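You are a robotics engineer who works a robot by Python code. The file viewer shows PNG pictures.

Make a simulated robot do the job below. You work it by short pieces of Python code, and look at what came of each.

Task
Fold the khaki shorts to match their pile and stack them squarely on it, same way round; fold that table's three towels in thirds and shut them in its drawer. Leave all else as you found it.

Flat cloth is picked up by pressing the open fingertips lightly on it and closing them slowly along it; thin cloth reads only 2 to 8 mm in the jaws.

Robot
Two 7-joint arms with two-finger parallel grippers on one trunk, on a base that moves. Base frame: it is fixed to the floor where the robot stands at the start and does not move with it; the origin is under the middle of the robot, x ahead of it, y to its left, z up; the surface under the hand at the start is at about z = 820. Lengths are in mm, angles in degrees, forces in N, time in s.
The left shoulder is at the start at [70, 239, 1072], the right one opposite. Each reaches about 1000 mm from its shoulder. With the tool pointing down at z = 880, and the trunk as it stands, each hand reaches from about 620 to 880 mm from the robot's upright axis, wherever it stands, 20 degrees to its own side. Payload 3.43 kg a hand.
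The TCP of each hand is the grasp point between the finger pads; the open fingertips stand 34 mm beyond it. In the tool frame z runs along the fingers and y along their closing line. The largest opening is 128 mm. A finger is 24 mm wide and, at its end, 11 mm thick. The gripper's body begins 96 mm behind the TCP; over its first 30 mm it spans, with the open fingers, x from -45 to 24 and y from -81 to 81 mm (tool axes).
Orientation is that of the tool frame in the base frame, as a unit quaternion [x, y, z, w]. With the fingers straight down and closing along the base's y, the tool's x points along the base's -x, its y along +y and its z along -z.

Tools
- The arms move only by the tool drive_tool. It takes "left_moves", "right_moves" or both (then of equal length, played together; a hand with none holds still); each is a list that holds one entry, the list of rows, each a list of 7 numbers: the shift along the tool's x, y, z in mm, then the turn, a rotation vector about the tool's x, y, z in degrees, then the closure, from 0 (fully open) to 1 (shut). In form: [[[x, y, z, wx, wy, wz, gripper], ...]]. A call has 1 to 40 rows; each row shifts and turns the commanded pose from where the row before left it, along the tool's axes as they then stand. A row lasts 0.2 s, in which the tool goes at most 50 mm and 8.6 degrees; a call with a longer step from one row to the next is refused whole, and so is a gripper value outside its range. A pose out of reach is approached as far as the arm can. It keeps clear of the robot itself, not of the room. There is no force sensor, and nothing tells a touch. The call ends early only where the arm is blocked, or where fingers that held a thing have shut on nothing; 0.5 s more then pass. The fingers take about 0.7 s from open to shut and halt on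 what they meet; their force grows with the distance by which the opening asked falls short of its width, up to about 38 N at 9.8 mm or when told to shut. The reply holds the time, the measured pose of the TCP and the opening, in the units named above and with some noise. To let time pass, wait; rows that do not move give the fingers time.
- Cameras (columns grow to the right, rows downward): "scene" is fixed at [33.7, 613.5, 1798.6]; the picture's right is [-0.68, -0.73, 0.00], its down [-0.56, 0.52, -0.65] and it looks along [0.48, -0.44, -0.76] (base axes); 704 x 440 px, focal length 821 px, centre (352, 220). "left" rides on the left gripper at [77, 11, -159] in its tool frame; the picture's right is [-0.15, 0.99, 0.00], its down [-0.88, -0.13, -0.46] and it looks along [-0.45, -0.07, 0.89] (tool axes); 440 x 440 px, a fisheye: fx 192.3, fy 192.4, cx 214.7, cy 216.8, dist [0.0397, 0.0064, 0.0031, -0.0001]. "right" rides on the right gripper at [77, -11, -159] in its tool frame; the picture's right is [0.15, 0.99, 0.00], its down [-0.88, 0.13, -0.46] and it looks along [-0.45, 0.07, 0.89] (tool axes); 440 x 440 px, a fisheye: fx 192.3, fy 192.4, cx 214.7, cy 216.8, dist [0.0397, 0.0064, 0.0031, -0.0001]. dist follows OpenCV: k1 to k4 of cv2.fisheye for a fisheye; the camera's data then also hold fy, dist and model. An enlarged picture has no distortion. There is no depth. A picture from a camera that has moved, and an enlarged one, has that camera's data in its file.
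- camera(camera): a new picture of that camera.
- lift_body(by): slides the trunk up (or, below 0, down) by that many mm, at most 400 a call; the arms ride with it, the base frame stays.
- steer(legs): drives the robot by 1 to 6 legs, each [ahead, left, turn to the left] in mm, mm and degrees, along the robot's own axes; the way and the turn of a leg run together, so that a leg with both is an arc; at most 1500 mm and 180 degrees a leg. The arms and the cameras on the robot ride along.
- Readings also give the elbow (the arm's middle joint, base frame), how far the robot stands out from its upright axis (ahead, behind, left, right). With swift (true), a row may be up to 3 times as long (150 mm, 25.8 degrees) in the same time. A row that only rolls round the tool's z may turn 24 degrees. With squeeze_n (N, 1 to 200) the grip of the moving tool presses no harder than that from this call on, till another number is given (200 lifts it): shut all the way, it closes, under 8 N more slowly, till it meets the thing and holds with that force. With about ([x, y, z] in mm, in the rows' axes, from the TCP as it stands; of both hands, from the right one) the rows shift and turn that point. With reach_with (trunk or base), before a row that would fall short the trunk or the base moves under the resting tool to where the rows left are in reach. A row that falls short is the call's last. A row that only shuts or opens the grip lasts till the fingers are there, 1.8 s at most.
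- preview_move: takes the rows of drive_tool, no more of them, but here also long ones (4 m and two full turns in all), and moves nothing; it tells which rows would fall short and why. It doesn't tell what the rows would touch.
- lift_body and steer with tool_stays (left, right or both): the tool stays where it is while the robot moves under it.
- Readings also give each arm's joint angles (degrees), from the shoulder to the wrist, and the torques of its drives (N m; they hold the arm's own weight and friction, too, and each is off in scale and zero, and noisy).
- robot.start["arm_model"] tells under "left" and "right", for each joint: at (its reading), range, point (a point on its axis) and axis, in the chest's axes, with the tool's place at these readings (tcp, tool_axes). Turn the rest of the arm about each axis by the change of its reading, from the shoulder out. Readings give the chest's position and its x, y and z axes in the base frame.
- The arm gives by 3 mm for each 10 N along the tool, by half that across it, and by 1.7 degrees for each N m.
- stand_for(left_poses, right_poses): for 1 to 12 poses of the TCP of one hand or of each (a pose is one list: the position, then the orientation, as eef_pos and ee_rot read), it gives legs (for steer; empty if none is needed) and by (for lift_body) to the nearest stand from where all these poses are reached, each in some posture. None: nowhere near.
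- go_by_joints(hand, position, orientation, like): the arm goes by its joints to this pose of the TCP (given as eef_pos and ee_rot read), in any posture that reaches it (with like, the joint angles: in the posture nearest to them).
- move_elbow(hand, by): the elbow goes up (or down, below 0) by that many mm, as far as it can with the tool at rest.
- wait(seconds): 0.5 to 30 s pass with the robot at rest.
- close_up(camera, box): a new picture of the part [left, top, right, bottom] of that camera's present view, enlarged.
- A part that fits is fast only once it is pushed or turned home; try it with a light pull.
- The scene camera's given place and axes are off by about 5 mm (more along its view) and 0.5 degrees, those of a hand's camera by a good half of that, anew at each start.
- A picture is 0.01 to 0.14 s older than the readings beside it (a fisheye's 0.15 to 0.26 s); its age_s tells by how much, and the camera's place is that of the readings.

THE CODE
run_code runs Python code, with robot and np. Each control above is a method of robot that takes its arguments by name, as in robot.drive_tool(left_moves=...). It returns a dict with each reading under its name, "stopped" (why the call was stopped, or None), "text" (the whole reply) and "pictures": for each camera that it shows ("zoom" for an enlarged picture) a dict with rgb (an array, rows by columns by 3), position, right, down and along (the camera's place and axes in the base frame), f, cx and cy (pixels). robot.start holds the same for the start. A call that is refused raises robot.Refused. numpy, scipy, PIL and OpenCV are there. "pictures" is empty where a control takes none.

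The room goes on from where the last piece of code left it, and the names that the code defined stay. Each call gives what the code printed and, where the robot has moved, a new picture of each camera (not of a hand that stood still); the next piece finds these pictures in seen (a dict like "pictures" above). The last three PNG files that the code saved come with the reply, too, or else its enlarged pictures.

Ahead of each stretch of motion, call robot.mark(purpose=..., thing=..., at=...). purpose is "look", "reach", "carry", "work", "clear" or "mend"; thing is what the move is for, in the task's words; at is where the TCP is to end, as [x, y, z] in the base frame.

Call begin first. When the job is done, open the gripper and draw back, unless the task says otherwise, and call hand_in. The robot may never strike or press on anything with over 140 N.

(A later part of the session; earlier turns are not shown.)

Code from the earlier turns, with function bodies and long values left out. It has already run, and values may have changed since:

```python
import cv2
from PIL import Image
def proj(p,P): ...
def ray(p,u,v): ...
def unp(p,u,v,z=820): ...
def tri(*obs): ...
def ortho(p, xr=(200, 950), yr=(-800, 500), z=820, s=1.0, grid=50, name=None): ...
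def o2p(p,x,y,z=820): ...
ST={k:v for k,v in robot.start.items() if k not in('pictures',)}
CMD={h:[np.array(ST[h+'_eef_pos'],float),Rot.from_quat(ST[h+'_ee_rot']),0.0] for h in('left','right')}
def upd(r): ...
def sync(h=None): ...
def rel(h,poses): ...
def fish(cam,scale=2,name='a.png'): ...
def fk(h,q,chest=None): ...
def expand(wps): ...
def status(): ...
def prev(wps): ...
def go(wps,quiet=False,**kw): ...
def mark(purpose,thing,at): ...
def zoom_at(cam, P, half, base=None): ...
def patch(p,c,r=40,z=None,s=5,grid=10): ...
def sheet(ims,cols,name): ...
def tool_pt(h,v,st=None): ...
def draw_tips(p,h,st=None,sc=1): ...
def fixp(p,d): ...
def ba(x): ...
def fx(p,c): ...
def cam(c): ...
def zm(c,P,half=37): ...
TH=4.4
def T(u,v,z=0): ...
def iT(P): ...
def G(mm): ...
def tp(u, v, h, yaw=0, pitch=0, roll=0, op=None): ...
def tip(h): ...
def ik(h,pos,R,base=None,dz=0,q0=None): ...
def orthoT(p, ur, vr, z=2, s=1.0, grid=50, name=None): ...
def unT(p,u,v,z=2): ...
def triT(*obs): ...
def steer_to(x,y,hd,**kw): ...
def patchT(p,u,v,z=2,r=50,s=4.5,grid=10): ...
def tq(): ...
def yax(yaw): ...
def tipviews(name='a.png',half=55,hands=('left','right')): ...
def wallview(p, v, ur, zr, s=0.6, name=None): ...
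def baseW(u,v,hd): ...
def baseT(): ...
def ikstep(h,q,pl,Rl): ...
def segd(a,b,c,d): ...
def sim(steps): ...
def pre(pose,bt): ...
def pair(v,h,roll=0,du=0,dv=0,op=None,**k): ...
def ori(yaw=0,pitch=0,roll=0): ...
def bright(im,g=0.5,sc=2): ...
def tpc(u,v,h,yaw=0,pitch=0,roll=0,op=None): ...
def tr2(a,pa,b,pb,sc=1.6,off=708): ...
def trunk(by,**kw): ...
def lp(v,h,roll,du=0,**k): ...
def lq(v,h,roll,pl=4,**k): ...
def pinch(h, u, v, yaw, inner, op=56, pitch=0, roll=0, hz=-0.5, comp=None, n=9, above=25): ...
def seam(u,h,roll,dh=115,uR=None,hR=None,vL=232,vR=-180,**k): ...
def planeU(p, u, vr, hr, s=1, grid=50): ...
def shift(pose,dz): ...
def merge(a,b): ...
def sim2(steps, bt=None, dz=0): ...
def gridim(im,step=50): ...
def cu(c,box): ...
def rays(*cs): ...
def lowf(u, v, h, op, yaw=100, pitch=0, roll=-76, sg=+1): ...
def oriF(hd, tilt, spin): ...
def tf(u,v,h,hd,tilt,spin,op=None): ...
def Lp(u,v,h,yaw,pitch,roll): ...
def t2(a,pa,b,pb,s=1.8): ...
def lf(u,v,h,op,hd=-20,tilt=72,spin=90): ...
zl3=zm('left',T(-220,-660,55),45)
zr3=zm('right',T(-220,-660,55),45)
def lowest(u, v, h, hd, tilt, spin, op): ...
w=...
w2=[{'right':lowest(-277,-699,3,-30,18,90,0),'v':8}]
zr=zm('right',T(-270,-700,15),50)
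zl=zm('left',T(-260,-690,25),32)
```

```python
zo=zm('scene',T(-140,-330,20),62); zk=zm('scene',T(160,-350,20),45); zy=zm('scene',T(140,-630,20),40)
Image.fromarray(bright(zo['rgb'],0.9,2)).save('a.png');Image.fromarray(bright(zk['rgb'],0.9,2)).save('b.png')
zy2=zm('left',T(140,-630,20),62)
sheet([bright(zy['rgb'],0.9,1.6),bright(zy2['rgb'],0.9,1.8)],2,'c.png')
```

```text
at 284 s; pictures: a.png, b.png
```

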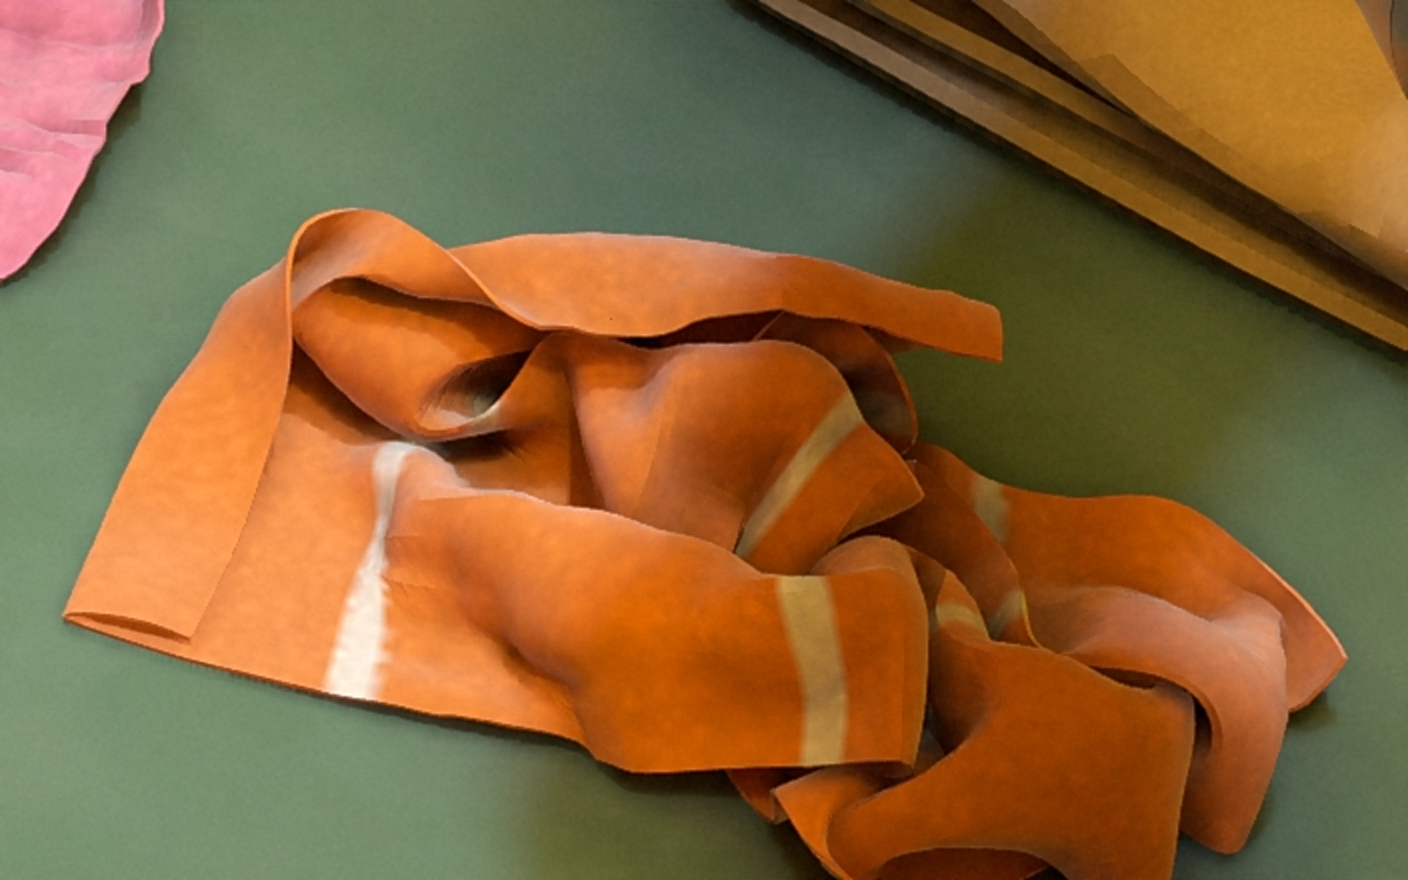

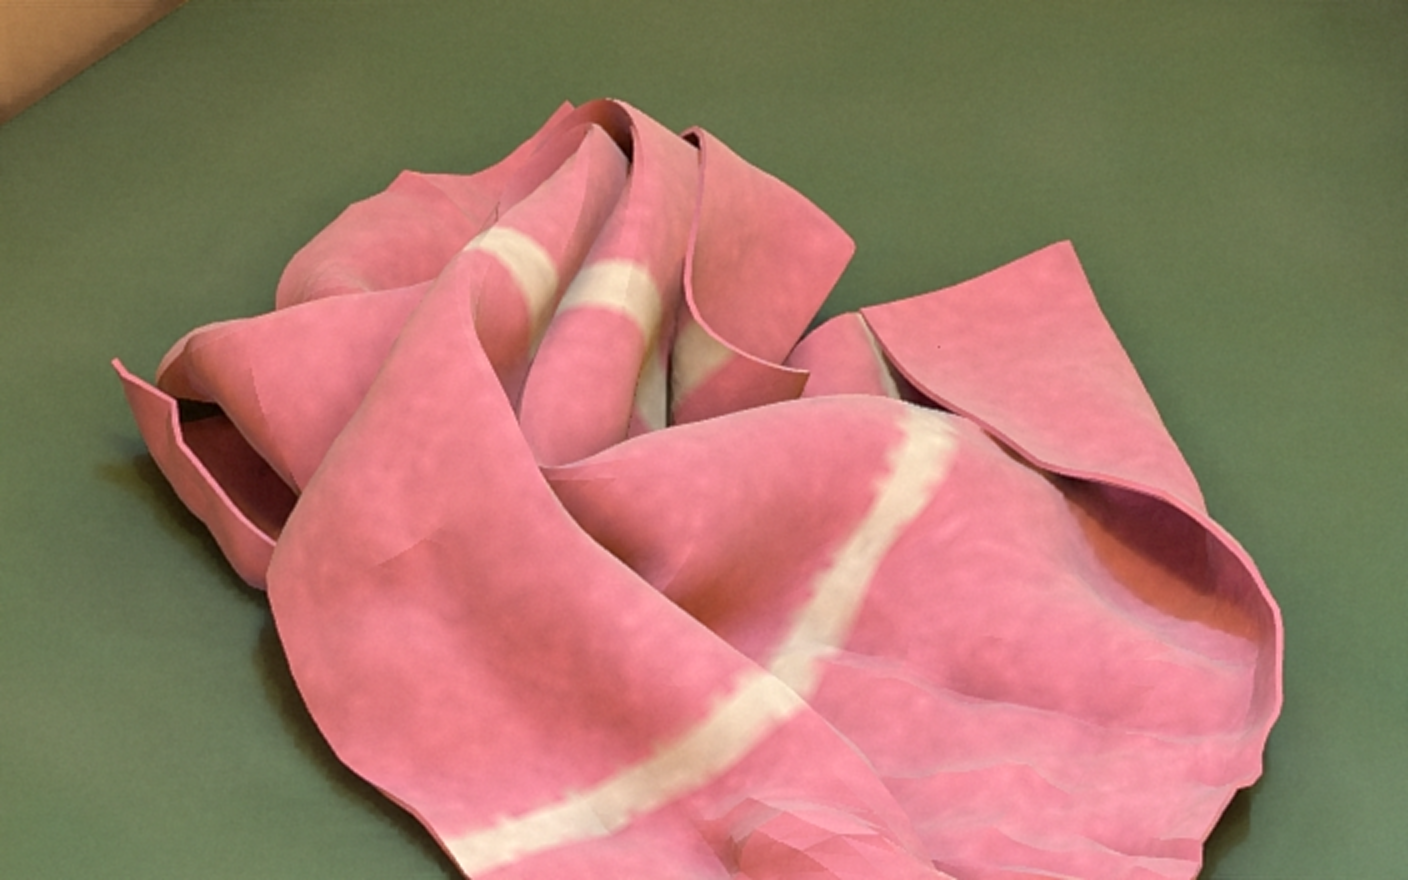

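View /workdir/runs/start0/c.png

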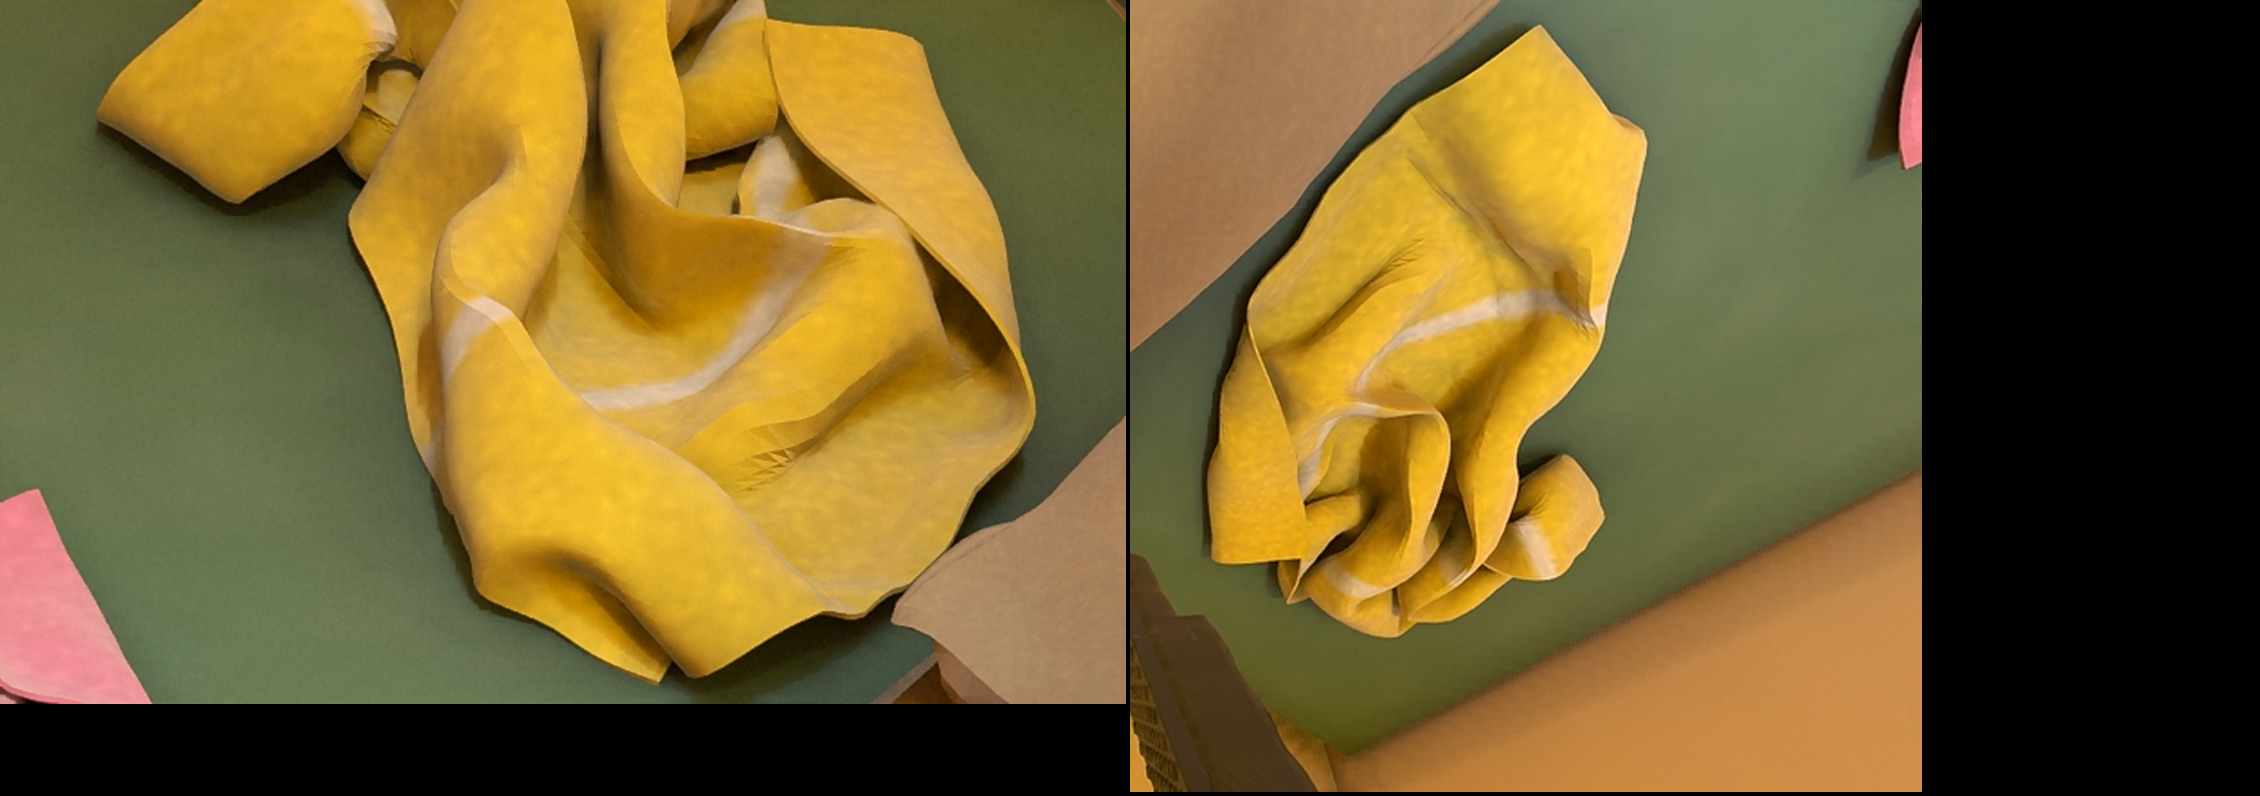

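```python
zo=zm('scene',T(-140,-330,20),75); zk=zm('scene',T(150,-340,20),62)
a=orthoT(zo,(-310,30),(-520,-180),z=10,s=2.4,grid=25); b=orthoT(zk,(0,340),(-530,-190),z=10,s=2.4,grid=25)
sheet([np.array(a),np.array(b)],2,'a.png')
c=orthoT(zy2,(-20,320),(-810,-470),z=10,s=2.4,grid=25); d=orthoT(zm('left',T(150,-340,20),50),(0,340),(-530,-190),z=10,s=2.4,grid=25)
sheet([np.array(c),np.array(d)],2,'b.png')
```

```text
at 284 s; pictures: a.png, b.png
```

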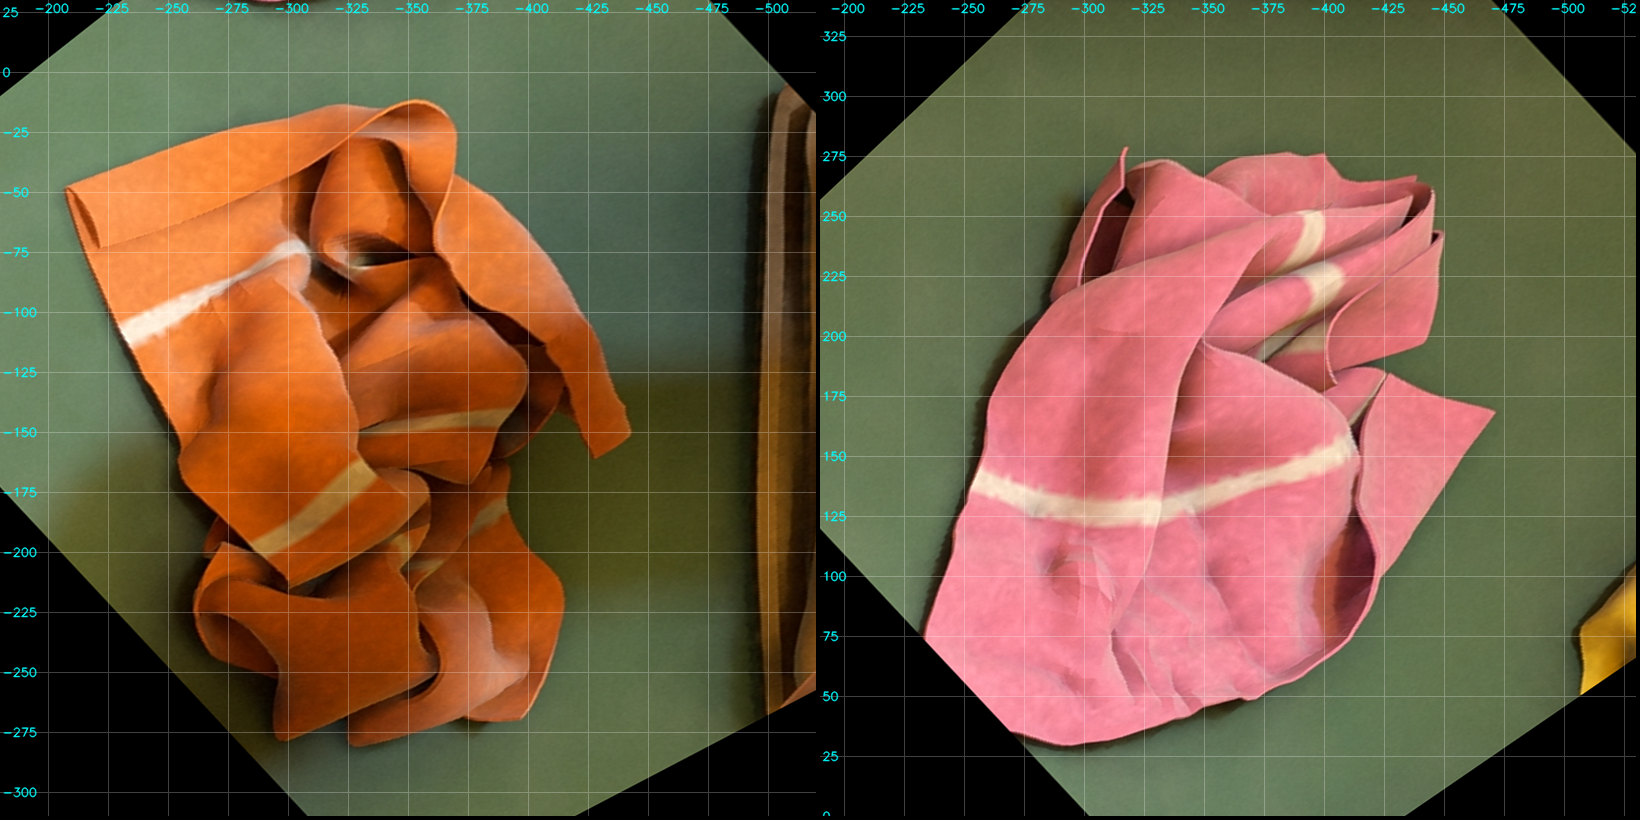

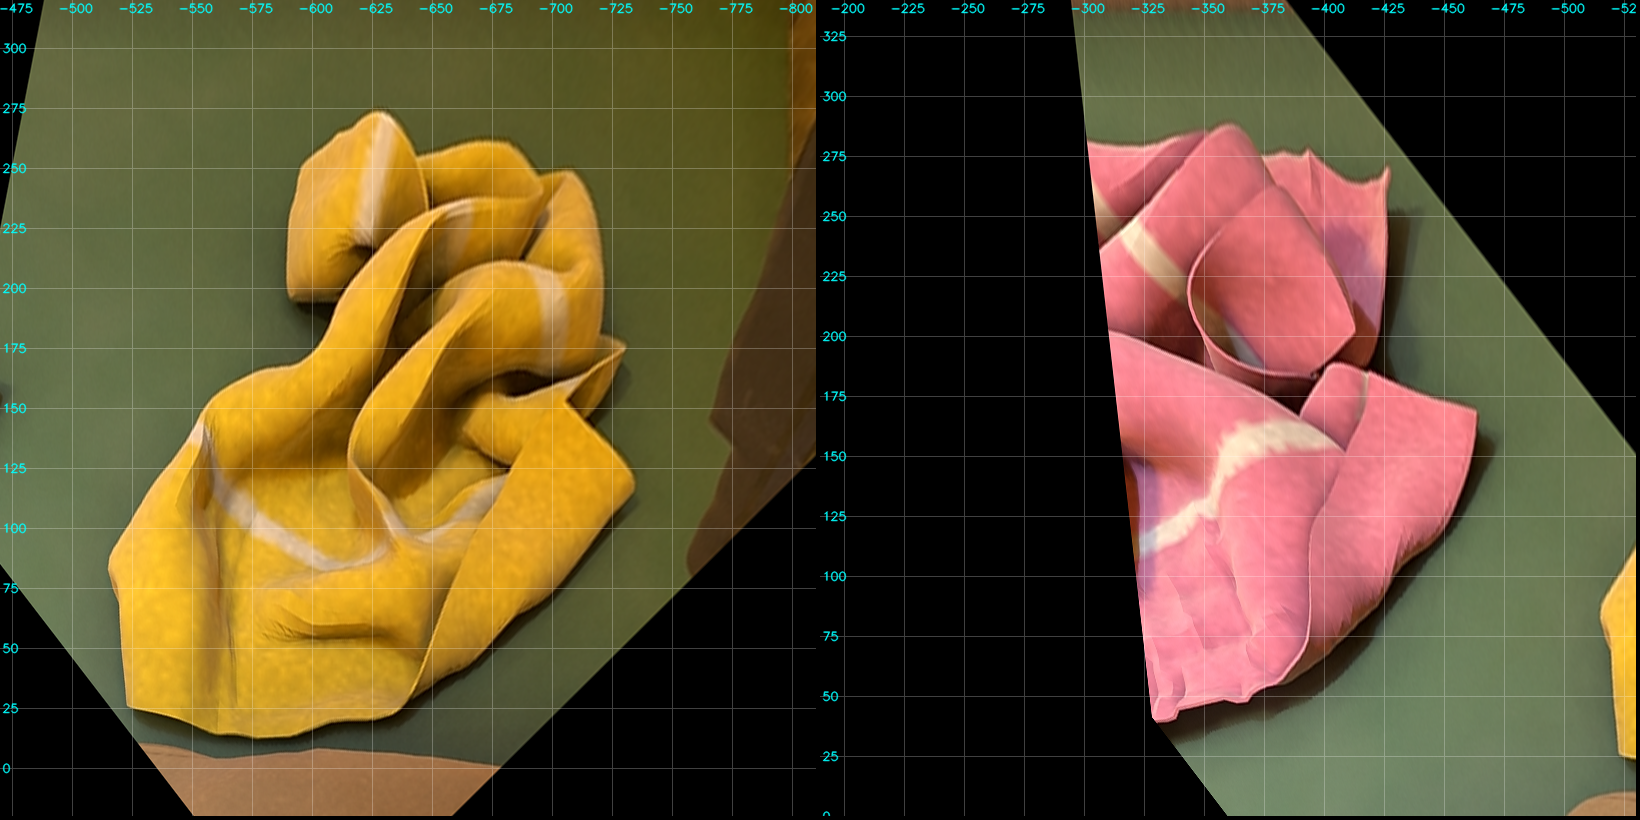

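```python
ya=zm('scene',T(140,-700,20),22); yb=zm('left',T(140,-700,20),32)
sheet([gridim(bright(ya['rgb'],0.9,1.8)),gridim(bright(yb['rgb'],0.9,1.8))],2,'a.png')
print(ya['rgb'].shape)
pr=cam('right'); Image.fromarray(bright(pr['rgb'],0.6,2)).save('b.png')
```

```text
(440, 704, 3)
at 284 s; pictures: b.png
```

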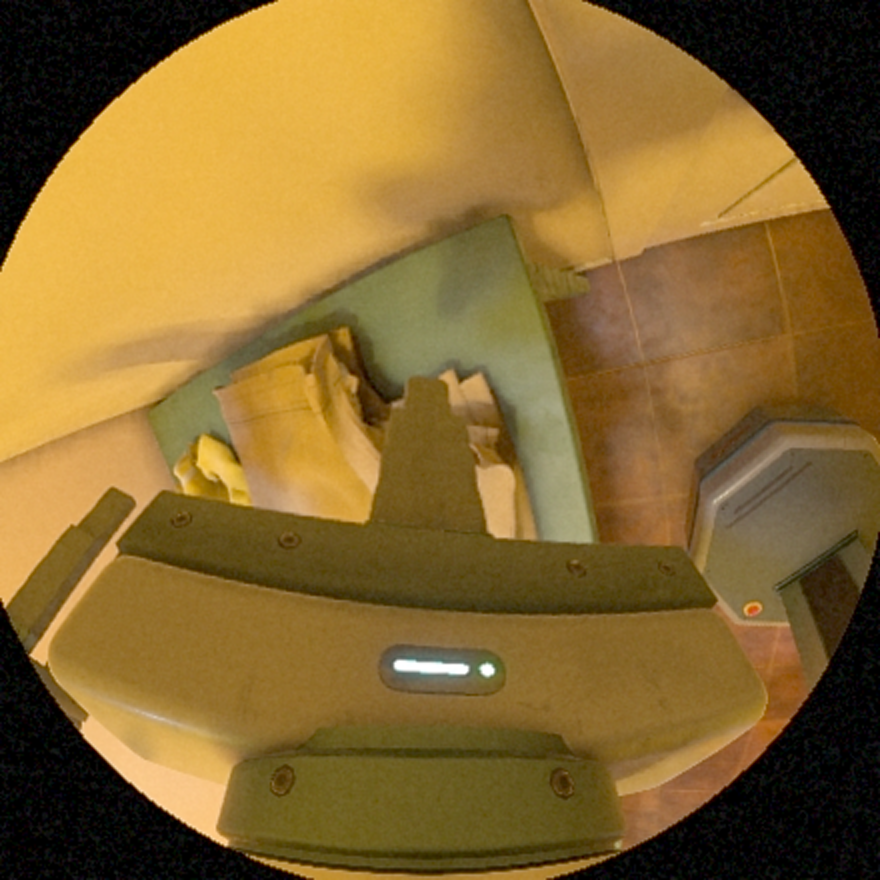

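View /workdir/runs/start0/a.png

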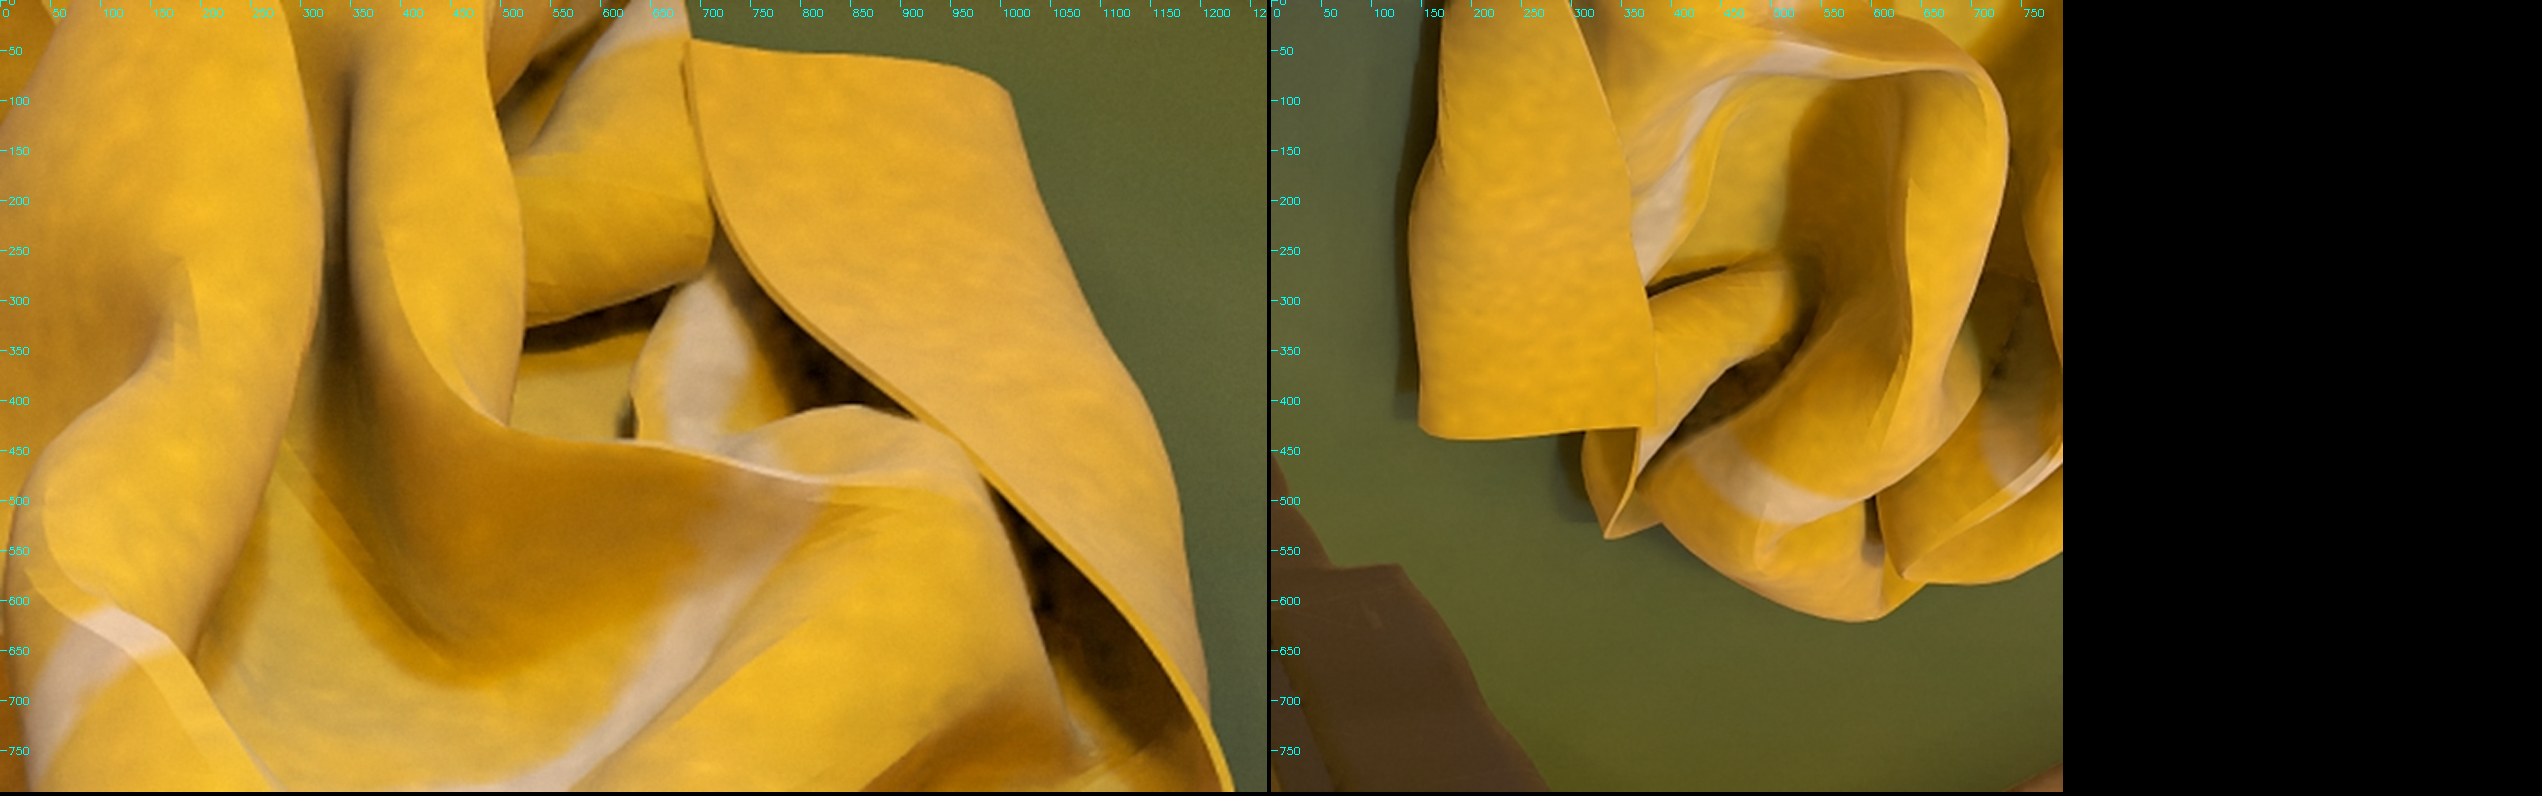

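```python
print('corner',t2(ya,(686,40),yb,(386,425)))
print('fold end',t2(ya,(1005,92),yb,(152,430)))
def curve2(a,pa,b,pb,s=1.8):
    # match two traced polylines by closest rays
    def dense(p): 
        p=np.array(p,float); t=np.r_[0,np.cumsum(np.linalg.norm(np.diff(p,axis=0),axis=1))]; tt=np.linspace(0,t[-1],120)
        return np.c_[np.interp(tt,t,p[:,0]),np.interp(tt,t,p[:,1])]
    B=dense(pb); out=[]
    for q in pa:
        c=[tri((a,q[0]/s,q[1]/s),(b,x/s,y/s)) for x,y in B]; k=int(np.argmin([r[0] for _,r in c])); out.append((iT(c[k][0]).round().tolist(),float(c[k][1][0])))
    return out
for o in curve2(ya,[(686,40),(695,130),(720,220),(790,310),(920,415),(1060,560),(1190,700)],yb,[(386,425),(384,340),(372,280),(352,160),(330,80),(298,0)]): print(o)
print(iT(np.array(ya['position'])),iT(np.array(yb['position'])))
```

```text
corner ([136.0, -694.0, 33.0], [0.0, 0.0])
fold end ([114.0, -732.0, 16.0], [0.8, 0.8])
([136.0, -694.0, 33.0], 0.0)
([129.0, -688.0, 27.0], 0.1)
([121.0, -682.0, 22.0], 0.1)
([106.0, -674.0, 22.0], 0.1)
([83.0, -661.0, 26.0], 0.1)
([58.0, -651.0, 25.0], 0.0)
([44.0, -647.0, 23.0], 7.2)
[-509.2  607.2  979.9] [-148.7 -571.6  335.6]
at 284 s; pictures: none, as the robot has not moved
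```

```python
def lo(u,v,h,op,yaw,pitch,roll,sg=+1):
    R=ori(yaw+TH,pitch,roll); return (T(u,v,h)-R.apply([0,sg*op/2,34]),R,G(op))
bt=(-625,-125,-57)
hov=lo(112,-640,100,40,-10,15,-38)
wa=[{'left':pre(hov,bt),'right':pre(tf(-330,-450,220,-35,40,70,60),bt),'v':45}]
wb=[{'left':lo(124,-683,36,40,-10,15,-42),'v':25},{'left':lo(129,-698,15,40,-10,15,-42),'v':10}]
sim([('arms',wa),('base',bt),('arms',wb)]); prev(wa)
print(iT(wa[0]['left'][0]),iT(wa[0]['right'][0]))
```

```text
gap 153 vmin -721 | l e0 q[82, 49, -91, 81, 74, -43, 90] el[-99, -96, 364] | r e21 q[85, 2, -81, 139, 56, -114, 34] el[-664, -623, 375]
base (-625, -125, -57) {'left': array([ 108.9, -651.1,  112.3]), 'right': array([-330.4, -445.6,  220. ])}
  gap 177 vmin -731 | l e0 q[75, 41, -90, 67, 77, -33, 83] el[12, -192, 322]
  gap 176 vmin -731 | l e0 q[74, 38, -89, 61, 80, -32, 78] el[2, -213, 309]
9 rows: every row is in reach
[ -19.9 -577.   138.2] [-474.6 -386.7  246. ]
at 284 s; pictures: scene
```

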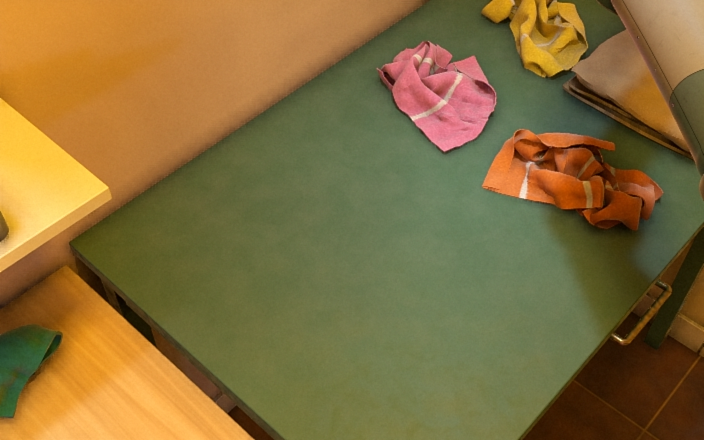

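```python
wa=[{'left':pre(hov,bt),'right':pre(tf(-270,-490,190,-40,25,70,60),bt),'v':45}]
sim([('arms',wa),('base',bt),('arms',wb)]); ok=prev(wa)
```

```text
gap 148 vmin -715 | l e0 q[82, 49, -91, 81, 74, -43, 90] el[-99, -96, 364] | r e0 q[76, 3, -72, 121, 59, -113, 18] el[-674, -619, 314]
base (-625, -125, -57) {'left': array([ 108.9, -651.1,  112.3]), 'right': array([-270.4, -485.6,  190. ])}
  gap 211 vmin -727 | l e0 q[75, 41, -90, 67, 77, -33, 83] el[12, -192, 322]
  gap 201 vmin -727 | l e0 q[74, 38, -89, 61, 80, -32, 78] el[2, -213, 309]
7 rows: every row is in reach
at 284 s; pictures: scene
```

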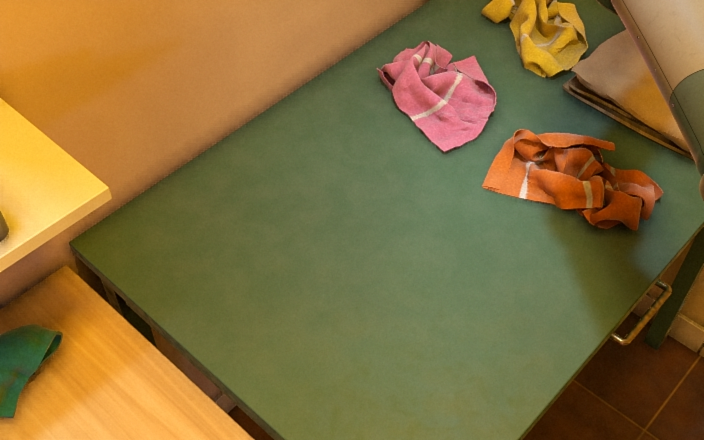

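```python
wa=[{'left':pre(hov,bt),'right':pre(tf(-260,-500,160,-40,25,70,60),bt),'v':45}]
prev(wa)
mark('reach','yellow towel corner',hov[0])
go(wa,quiet=True)
r=steer_to(*baseW(*bt)); print(baseT(),tip('left'),tip('right'))
yb=zm('left',T(128,-690,25),38); ya=zm('scene',T(135,-690,20),22)
sheet([gridim(bright(ya['rgb'],0.9,1.6)),gridim(bright(yb['rgb'],0.8,1.8))],2,'a.png')
zr=cam('right'); Image.fromarray(np.array(orthoT(zr,(-360,40),(-850,-450),z=45,s=2,grid=25))).save('b.png')
```

```text
7 rows: every row is in reach
left [741.7, -580.4, 959.6] err [0. 0. 0.] 0.0 open 39.4 elbow [631.0, -102.0, 1189.0] q [82.6, 48.4, -91.3, 80.6, 73.8, -43.3, 90.6]
right [356.3, -465.7, 1010.4] err [0. 0. 0.] 0.0 open 60.0 elbow [77.0, -674.0, 1168.0] q [81.2, 5.7, -82.2, 119.3, 59.9, -101.9, 20.7]
chest [-20.4, -131.7, 1229.2] base [-23.8, -130.9, -52.6] t 288.9
(np.float64(-627.5), np.float64(-128.1), -57.0) [ 106.3 -656.5  113.7] [-263.2 -500.5  159.6]
at 289 s; pictures: scene, right, left, b.png
```

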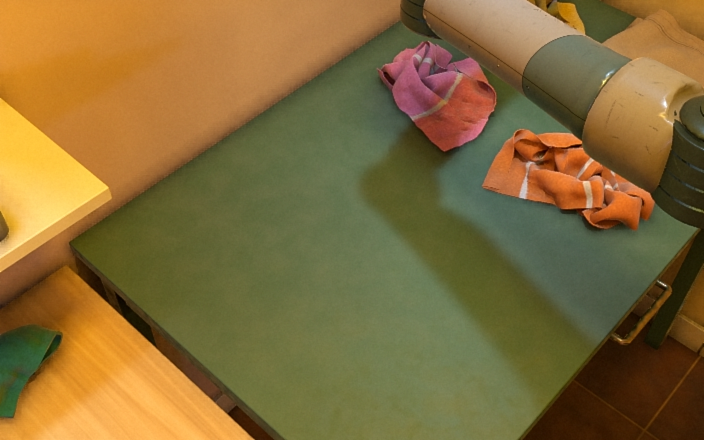

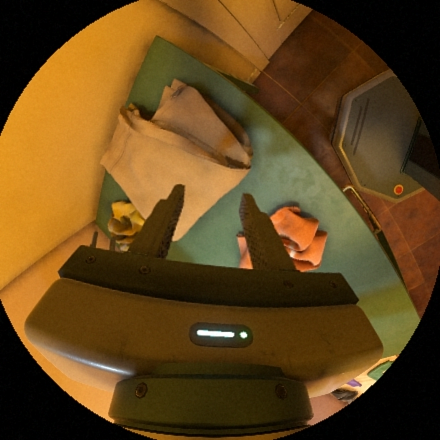

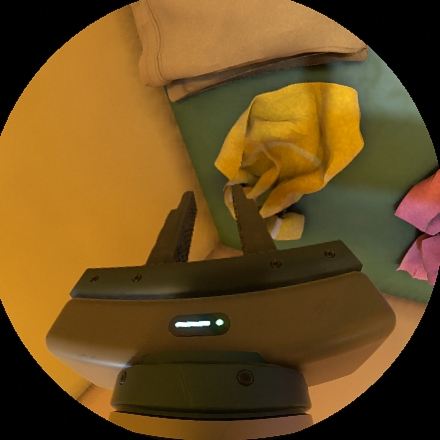

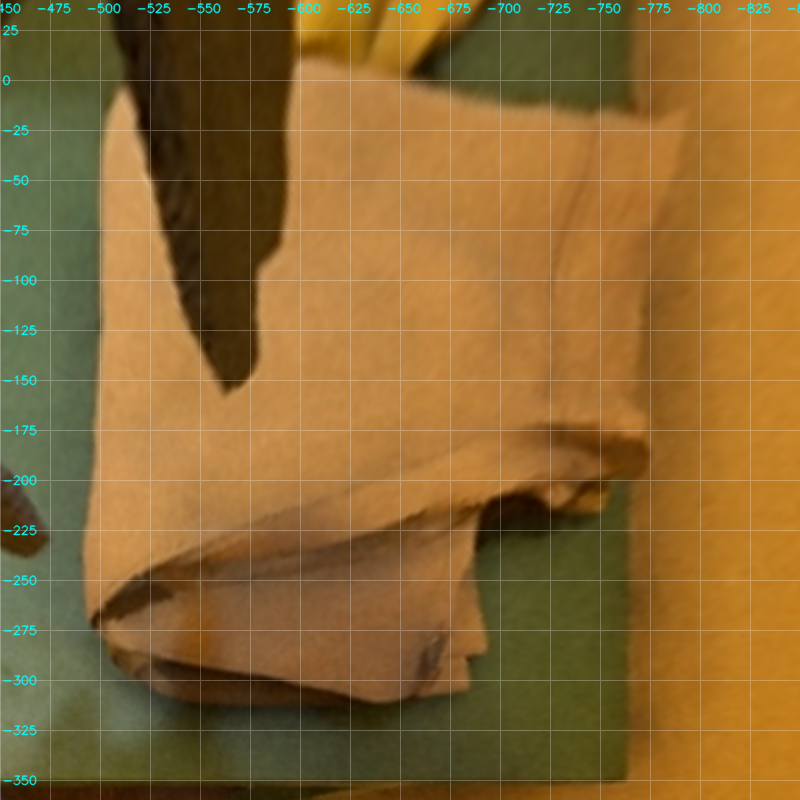

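```python
_sheet0=sheet
def sheet(ims,cols,name):
    _sheet0([np.array(i) for i in ims],cols,name); im=Image.open(name)
    if max(im.size)>1990:
        k=1990/max(im.size); im.resize((int(im.size[0]*k),int(im.size[1]*k)),Image.LANCZOS).save(name)
def dot(p,P,im,s,col=(255,0,0)):
    uv=proj(p,np.array(P)); cv2.circle(im,(int(uv[0]*s),int(uv[1]*s)),4,col,-1); return im
im=gridim(bright(yb['rgb'],0.8,2.2))
for P in [(136,-694,33),(129,-688,27),(121,-682,22),(114,-732,16)]: dot(yb,T(*P),im,2.2)
Image.fromarray(im).save('a.png')
```

```text
at 289 s; pictures: a.png
```

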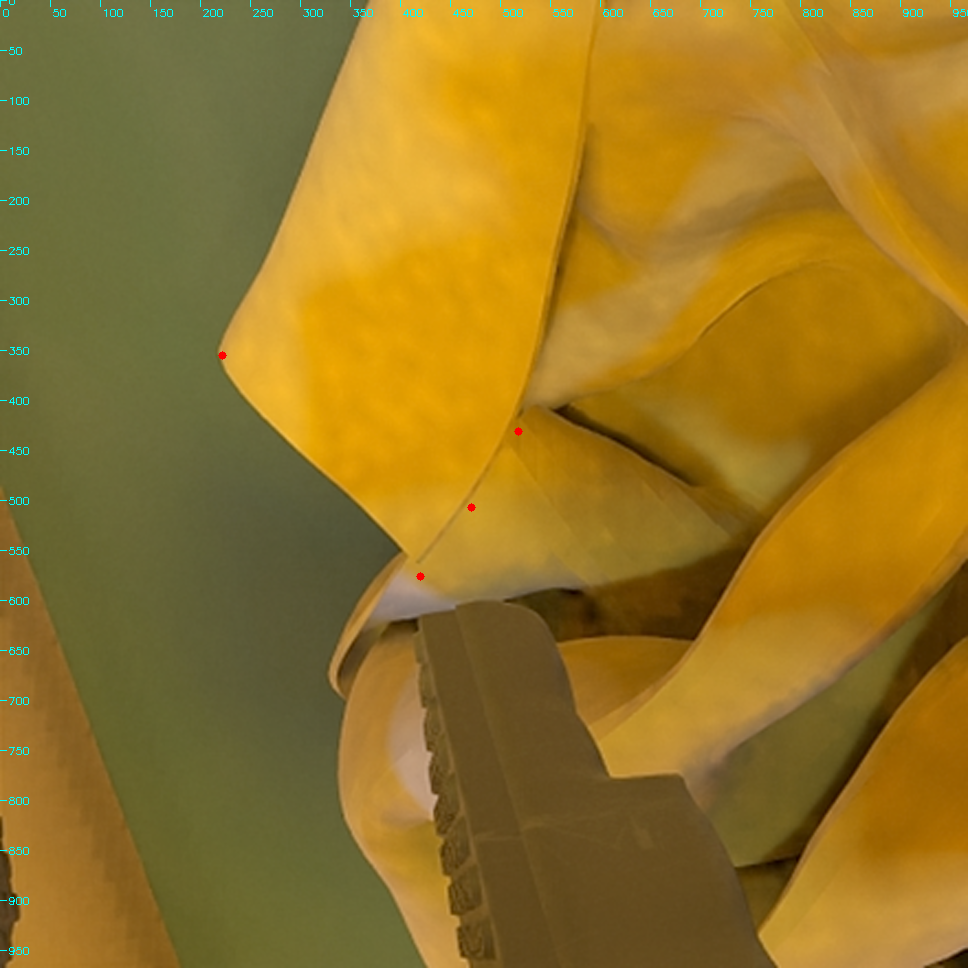

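```python
w=[{'left':lo(130,-668,50,40,-15,12,-44),'v':25},{'left':lo(133,-681,16,40,-15,12,-46),'v':10}]
prev(w)
go(w)
yb=zm('left',tool_pt('left',(0,0,34)),38)
Image.fromarray(gridim(bright(yb['rgb'],0.8,2.2))).save('a.png')
```

```text
7 rows: every row is in reach
left [772.8, -612.6, 873.1] err [ 1.   0.  -0.4] 0.2 open 39.4 elbow [609.0, -141.0, 1113.0] q [69.3, 41.2, -80.7, 58.6, 98.1, -33.3, 52.7]
right [356.9, -465.9, 1010.1] err [ 0.6 -0.2 -0.3] 0.0 open 60.0 elbow [77.0, -674.0, 1168.0] q [81.2, 5.6, -82.2, 119.2, 59.9, -101.9, 20.7]
chest [-19.8, -132.1, 1229.2] base [-23.9, -130.9, -52.6] t 290.8
at 291 s; pictures: scene, left, a.png
```

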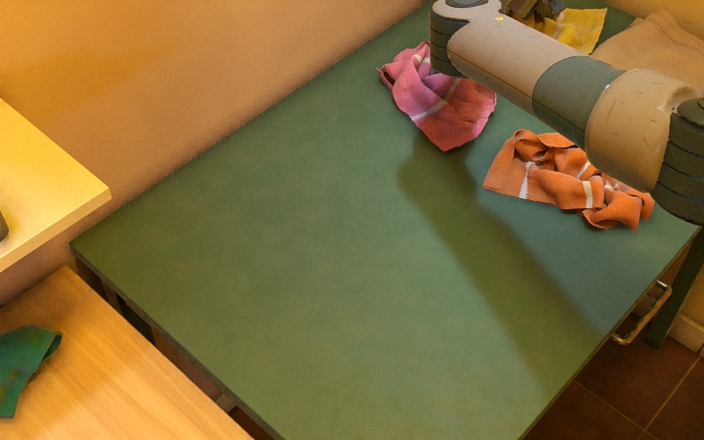

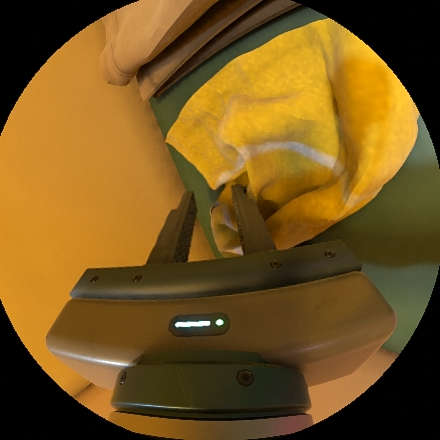

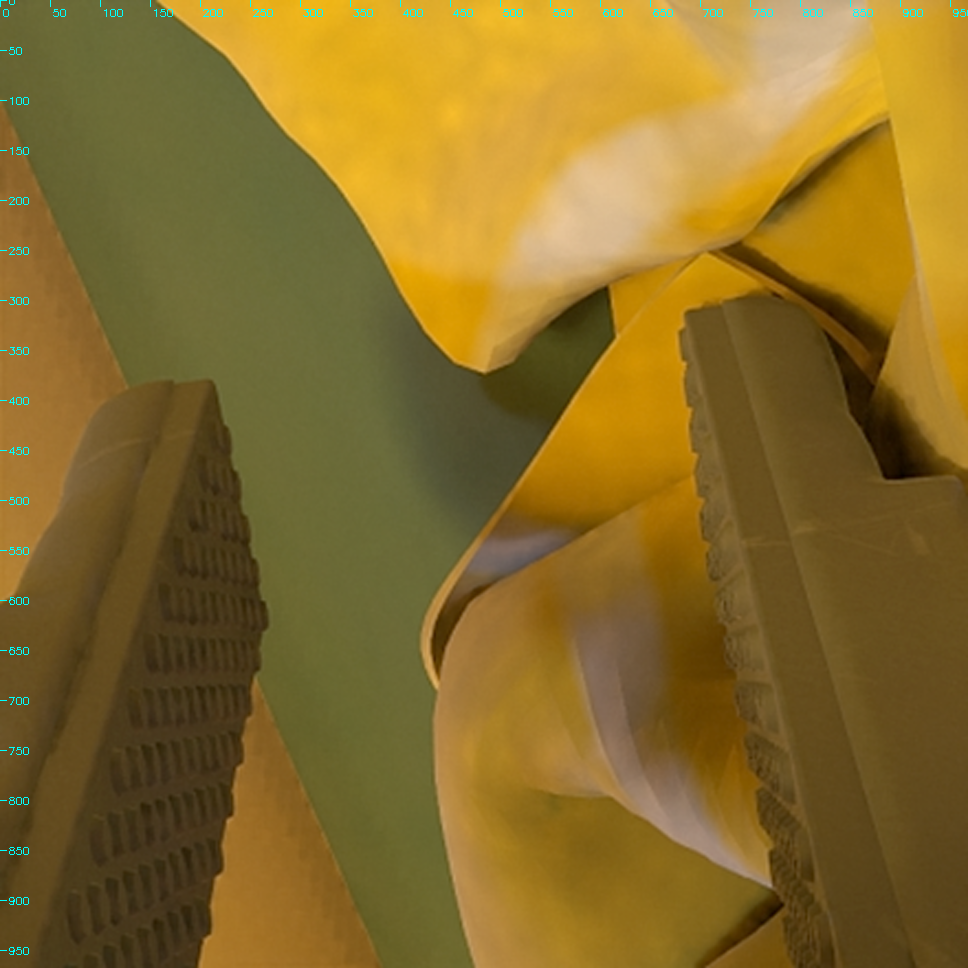

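```python
yb=cu('left',[120,60,260,200]); ya=zm('scene',T(70,-720,10),30)
sheet([gridim(bright(ya['rgb'],0.9,1.6)),gridim(bright(yb['rgb'],0.8,1.6))],2,'a.png')
sheet([orthoT(ya,(-30,170),(-820,-620),z=5,s=4,grid=20),orthoT(yb,(-30,170),(-820,-620),z=5,s=4,grid=20)],2,'b.png')
```

```text
at 291 s; pictures: a.png, b.png
```

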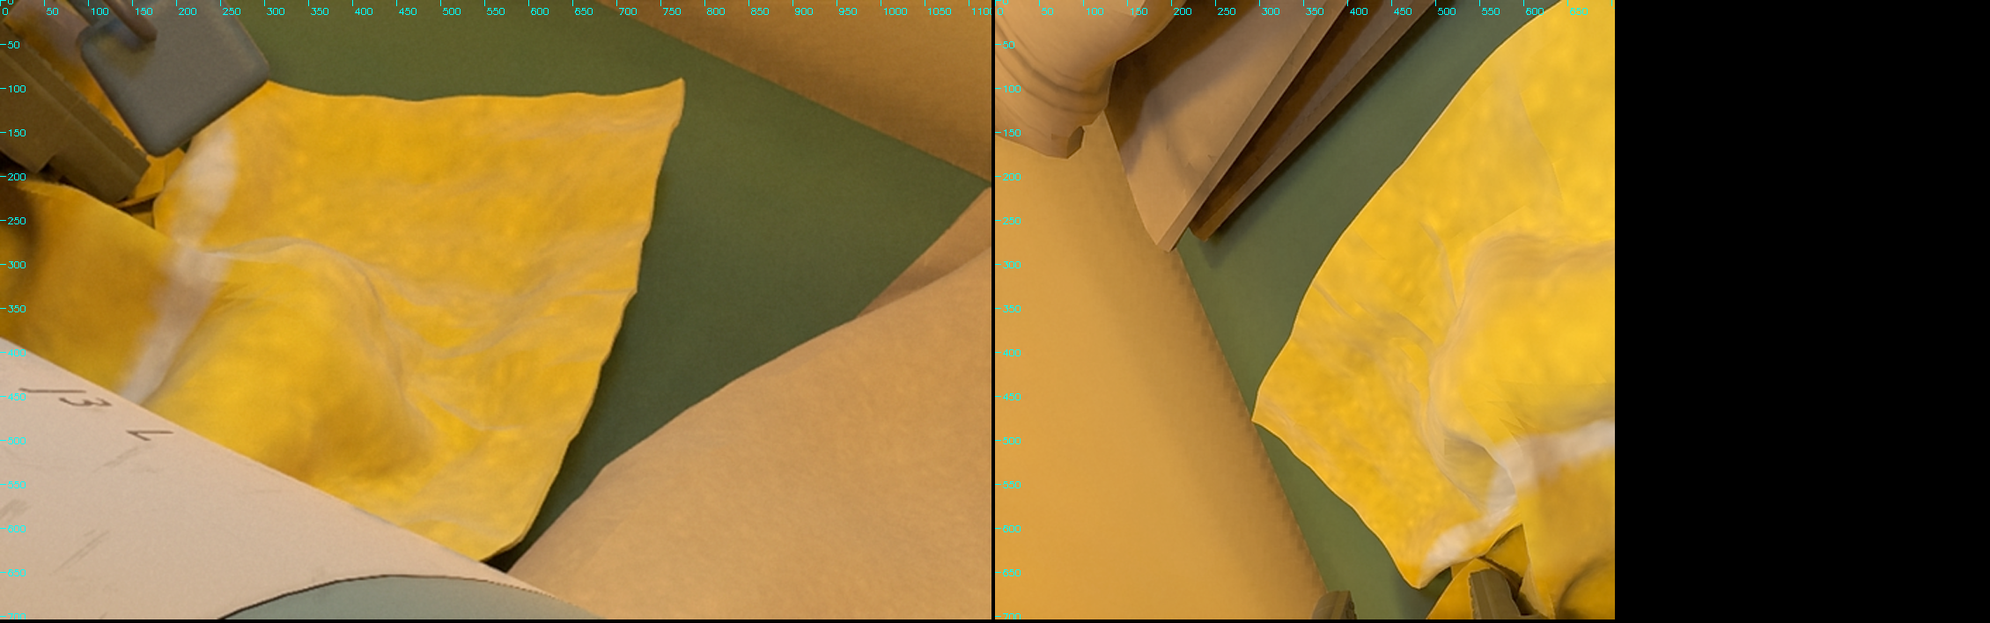

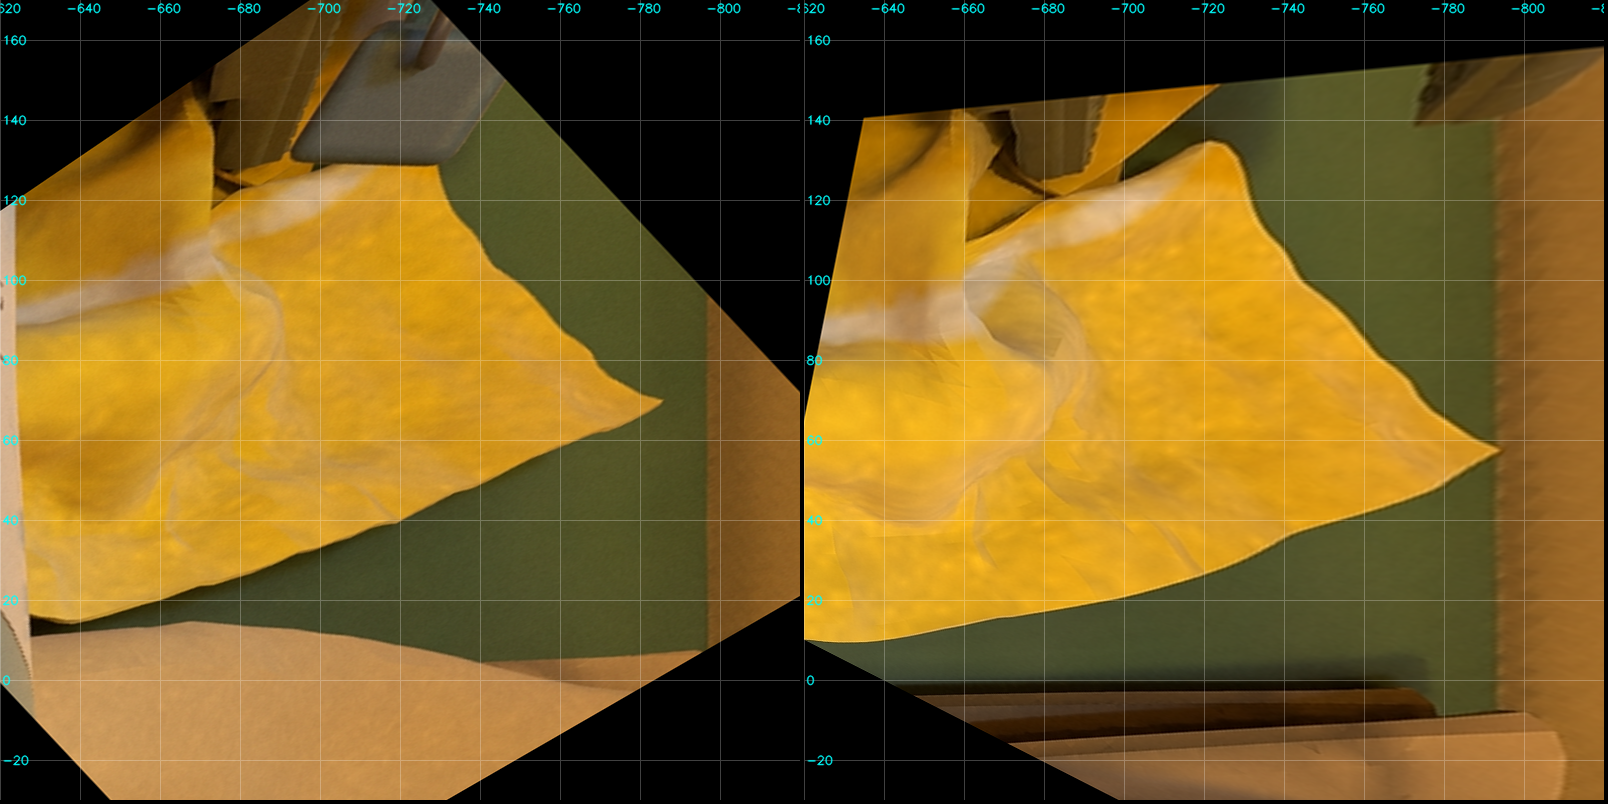

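```python
k=1990/1834*1.0 if False else 1990/(2*(int(704*1.6)+4))
print(k,t2(ya,(683/k,79/k),yb,((1252-995)/k,420/k),1.6))
print(rays((ya['position'],T(70,-785,5)),(yb['position'],T(57,-794,5))), rays((ya['position'],T(129,-729,5)),(yb['position'],T(125,-729,5))))
for o in curve2(ya,[(683/k,79/k),(660/k,170/k),(637/k,290/k),(575/k,438/k)],yb,[((1252-995)/k,420/k),((1292-995)/k,330/k),((1345-995)/k,235/k),((1440-995)/k,120/k),((1520-995)/k,30/k)],1.6): print(o)
```

```text
0.8805309734513275 ([57.0, -756.0, 25.0], [0.4, 0.4])
[  56.6 -753.    27.1] [ 111.3 -691.9   31.8]
([57.0, -756.0, 25.0], 0.4)
([45.0, -729.0, 24.0], 0.2)
([31.0, -700.0, 19.0], 0.1)
([19.0, -660.0, 14.0], 0.1)
at 291 s; pictures: none, as the robot has not moved
```

```python
dn,cl=pinch('left',49,-744,-66,+1,op=44,pitch=32,hz=0,above=45)
w=[{'left':lo(125,-672,60,42,-22,15,-40),'v':25},{'left':tp(70,-715,70,-50,27,-12,44)}]+dn
sim([('arms',w+cl)]); prev(w)
mark('reach','yellow towel corner',dn[-1]['left'][0])
go(w)
yb=zm('left',tool_pt('left',(0,0,34)),42)
Image.fromarray(gridim(bright(yb['rgb'],0.8,2))).save('a.png')
```

```text
gap 219 vmin -745 | l e0 q[75, 43, -84, 64, 94, -41, 55] el[16, -187, 325]
  gap 188 vmin -745 | l e0 q[84, 33, -95, 65, 79, -53, 46] el[-8, -258, 366]
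  gap 173 vmin -757 | l e0 q[84, 29, -99, 65, 72, -49, 36] el[-24, -285, 358]
  gap 168 vmin -757 | l e0 q[80, 28, -100, 61, 70, -45, 36] el[-32, -290, 333]
  gap 169 vmin -756 | l e0 q[80, 29, -100, 60, 72, -45, 33] el[-28, -284, 333]
  gap 173 vmin -750 | l e0 q[80, 29, -100, 60, 72, -45, 33] el[-28, -284, 333]
14 rows: every row is in reach
left [689.8, -677.0, 855.6] err [0.4 0.2 0.4] 0.3 open 42.3 elbow [579.0, -245.0, 1162.0] q [80.8, 27.8, -101.6, 61.7, 70.4, -44.2, 36.7]
right [356.7, -465.8, 1010.1] err [ 0.4 -0.1 -0.3] 0.0 open 60.0 elbow [77.0, -673.0, 1169.0] q [81.1, 5.6, -82.4, 119.2, 59.6, -101.8, 20.8]
chest [-20.4, -132.6, 1231.1] base [-23.9, -130.9, -52.6] t 294.3
at 294 s; pictures: scene, left, a.png
```

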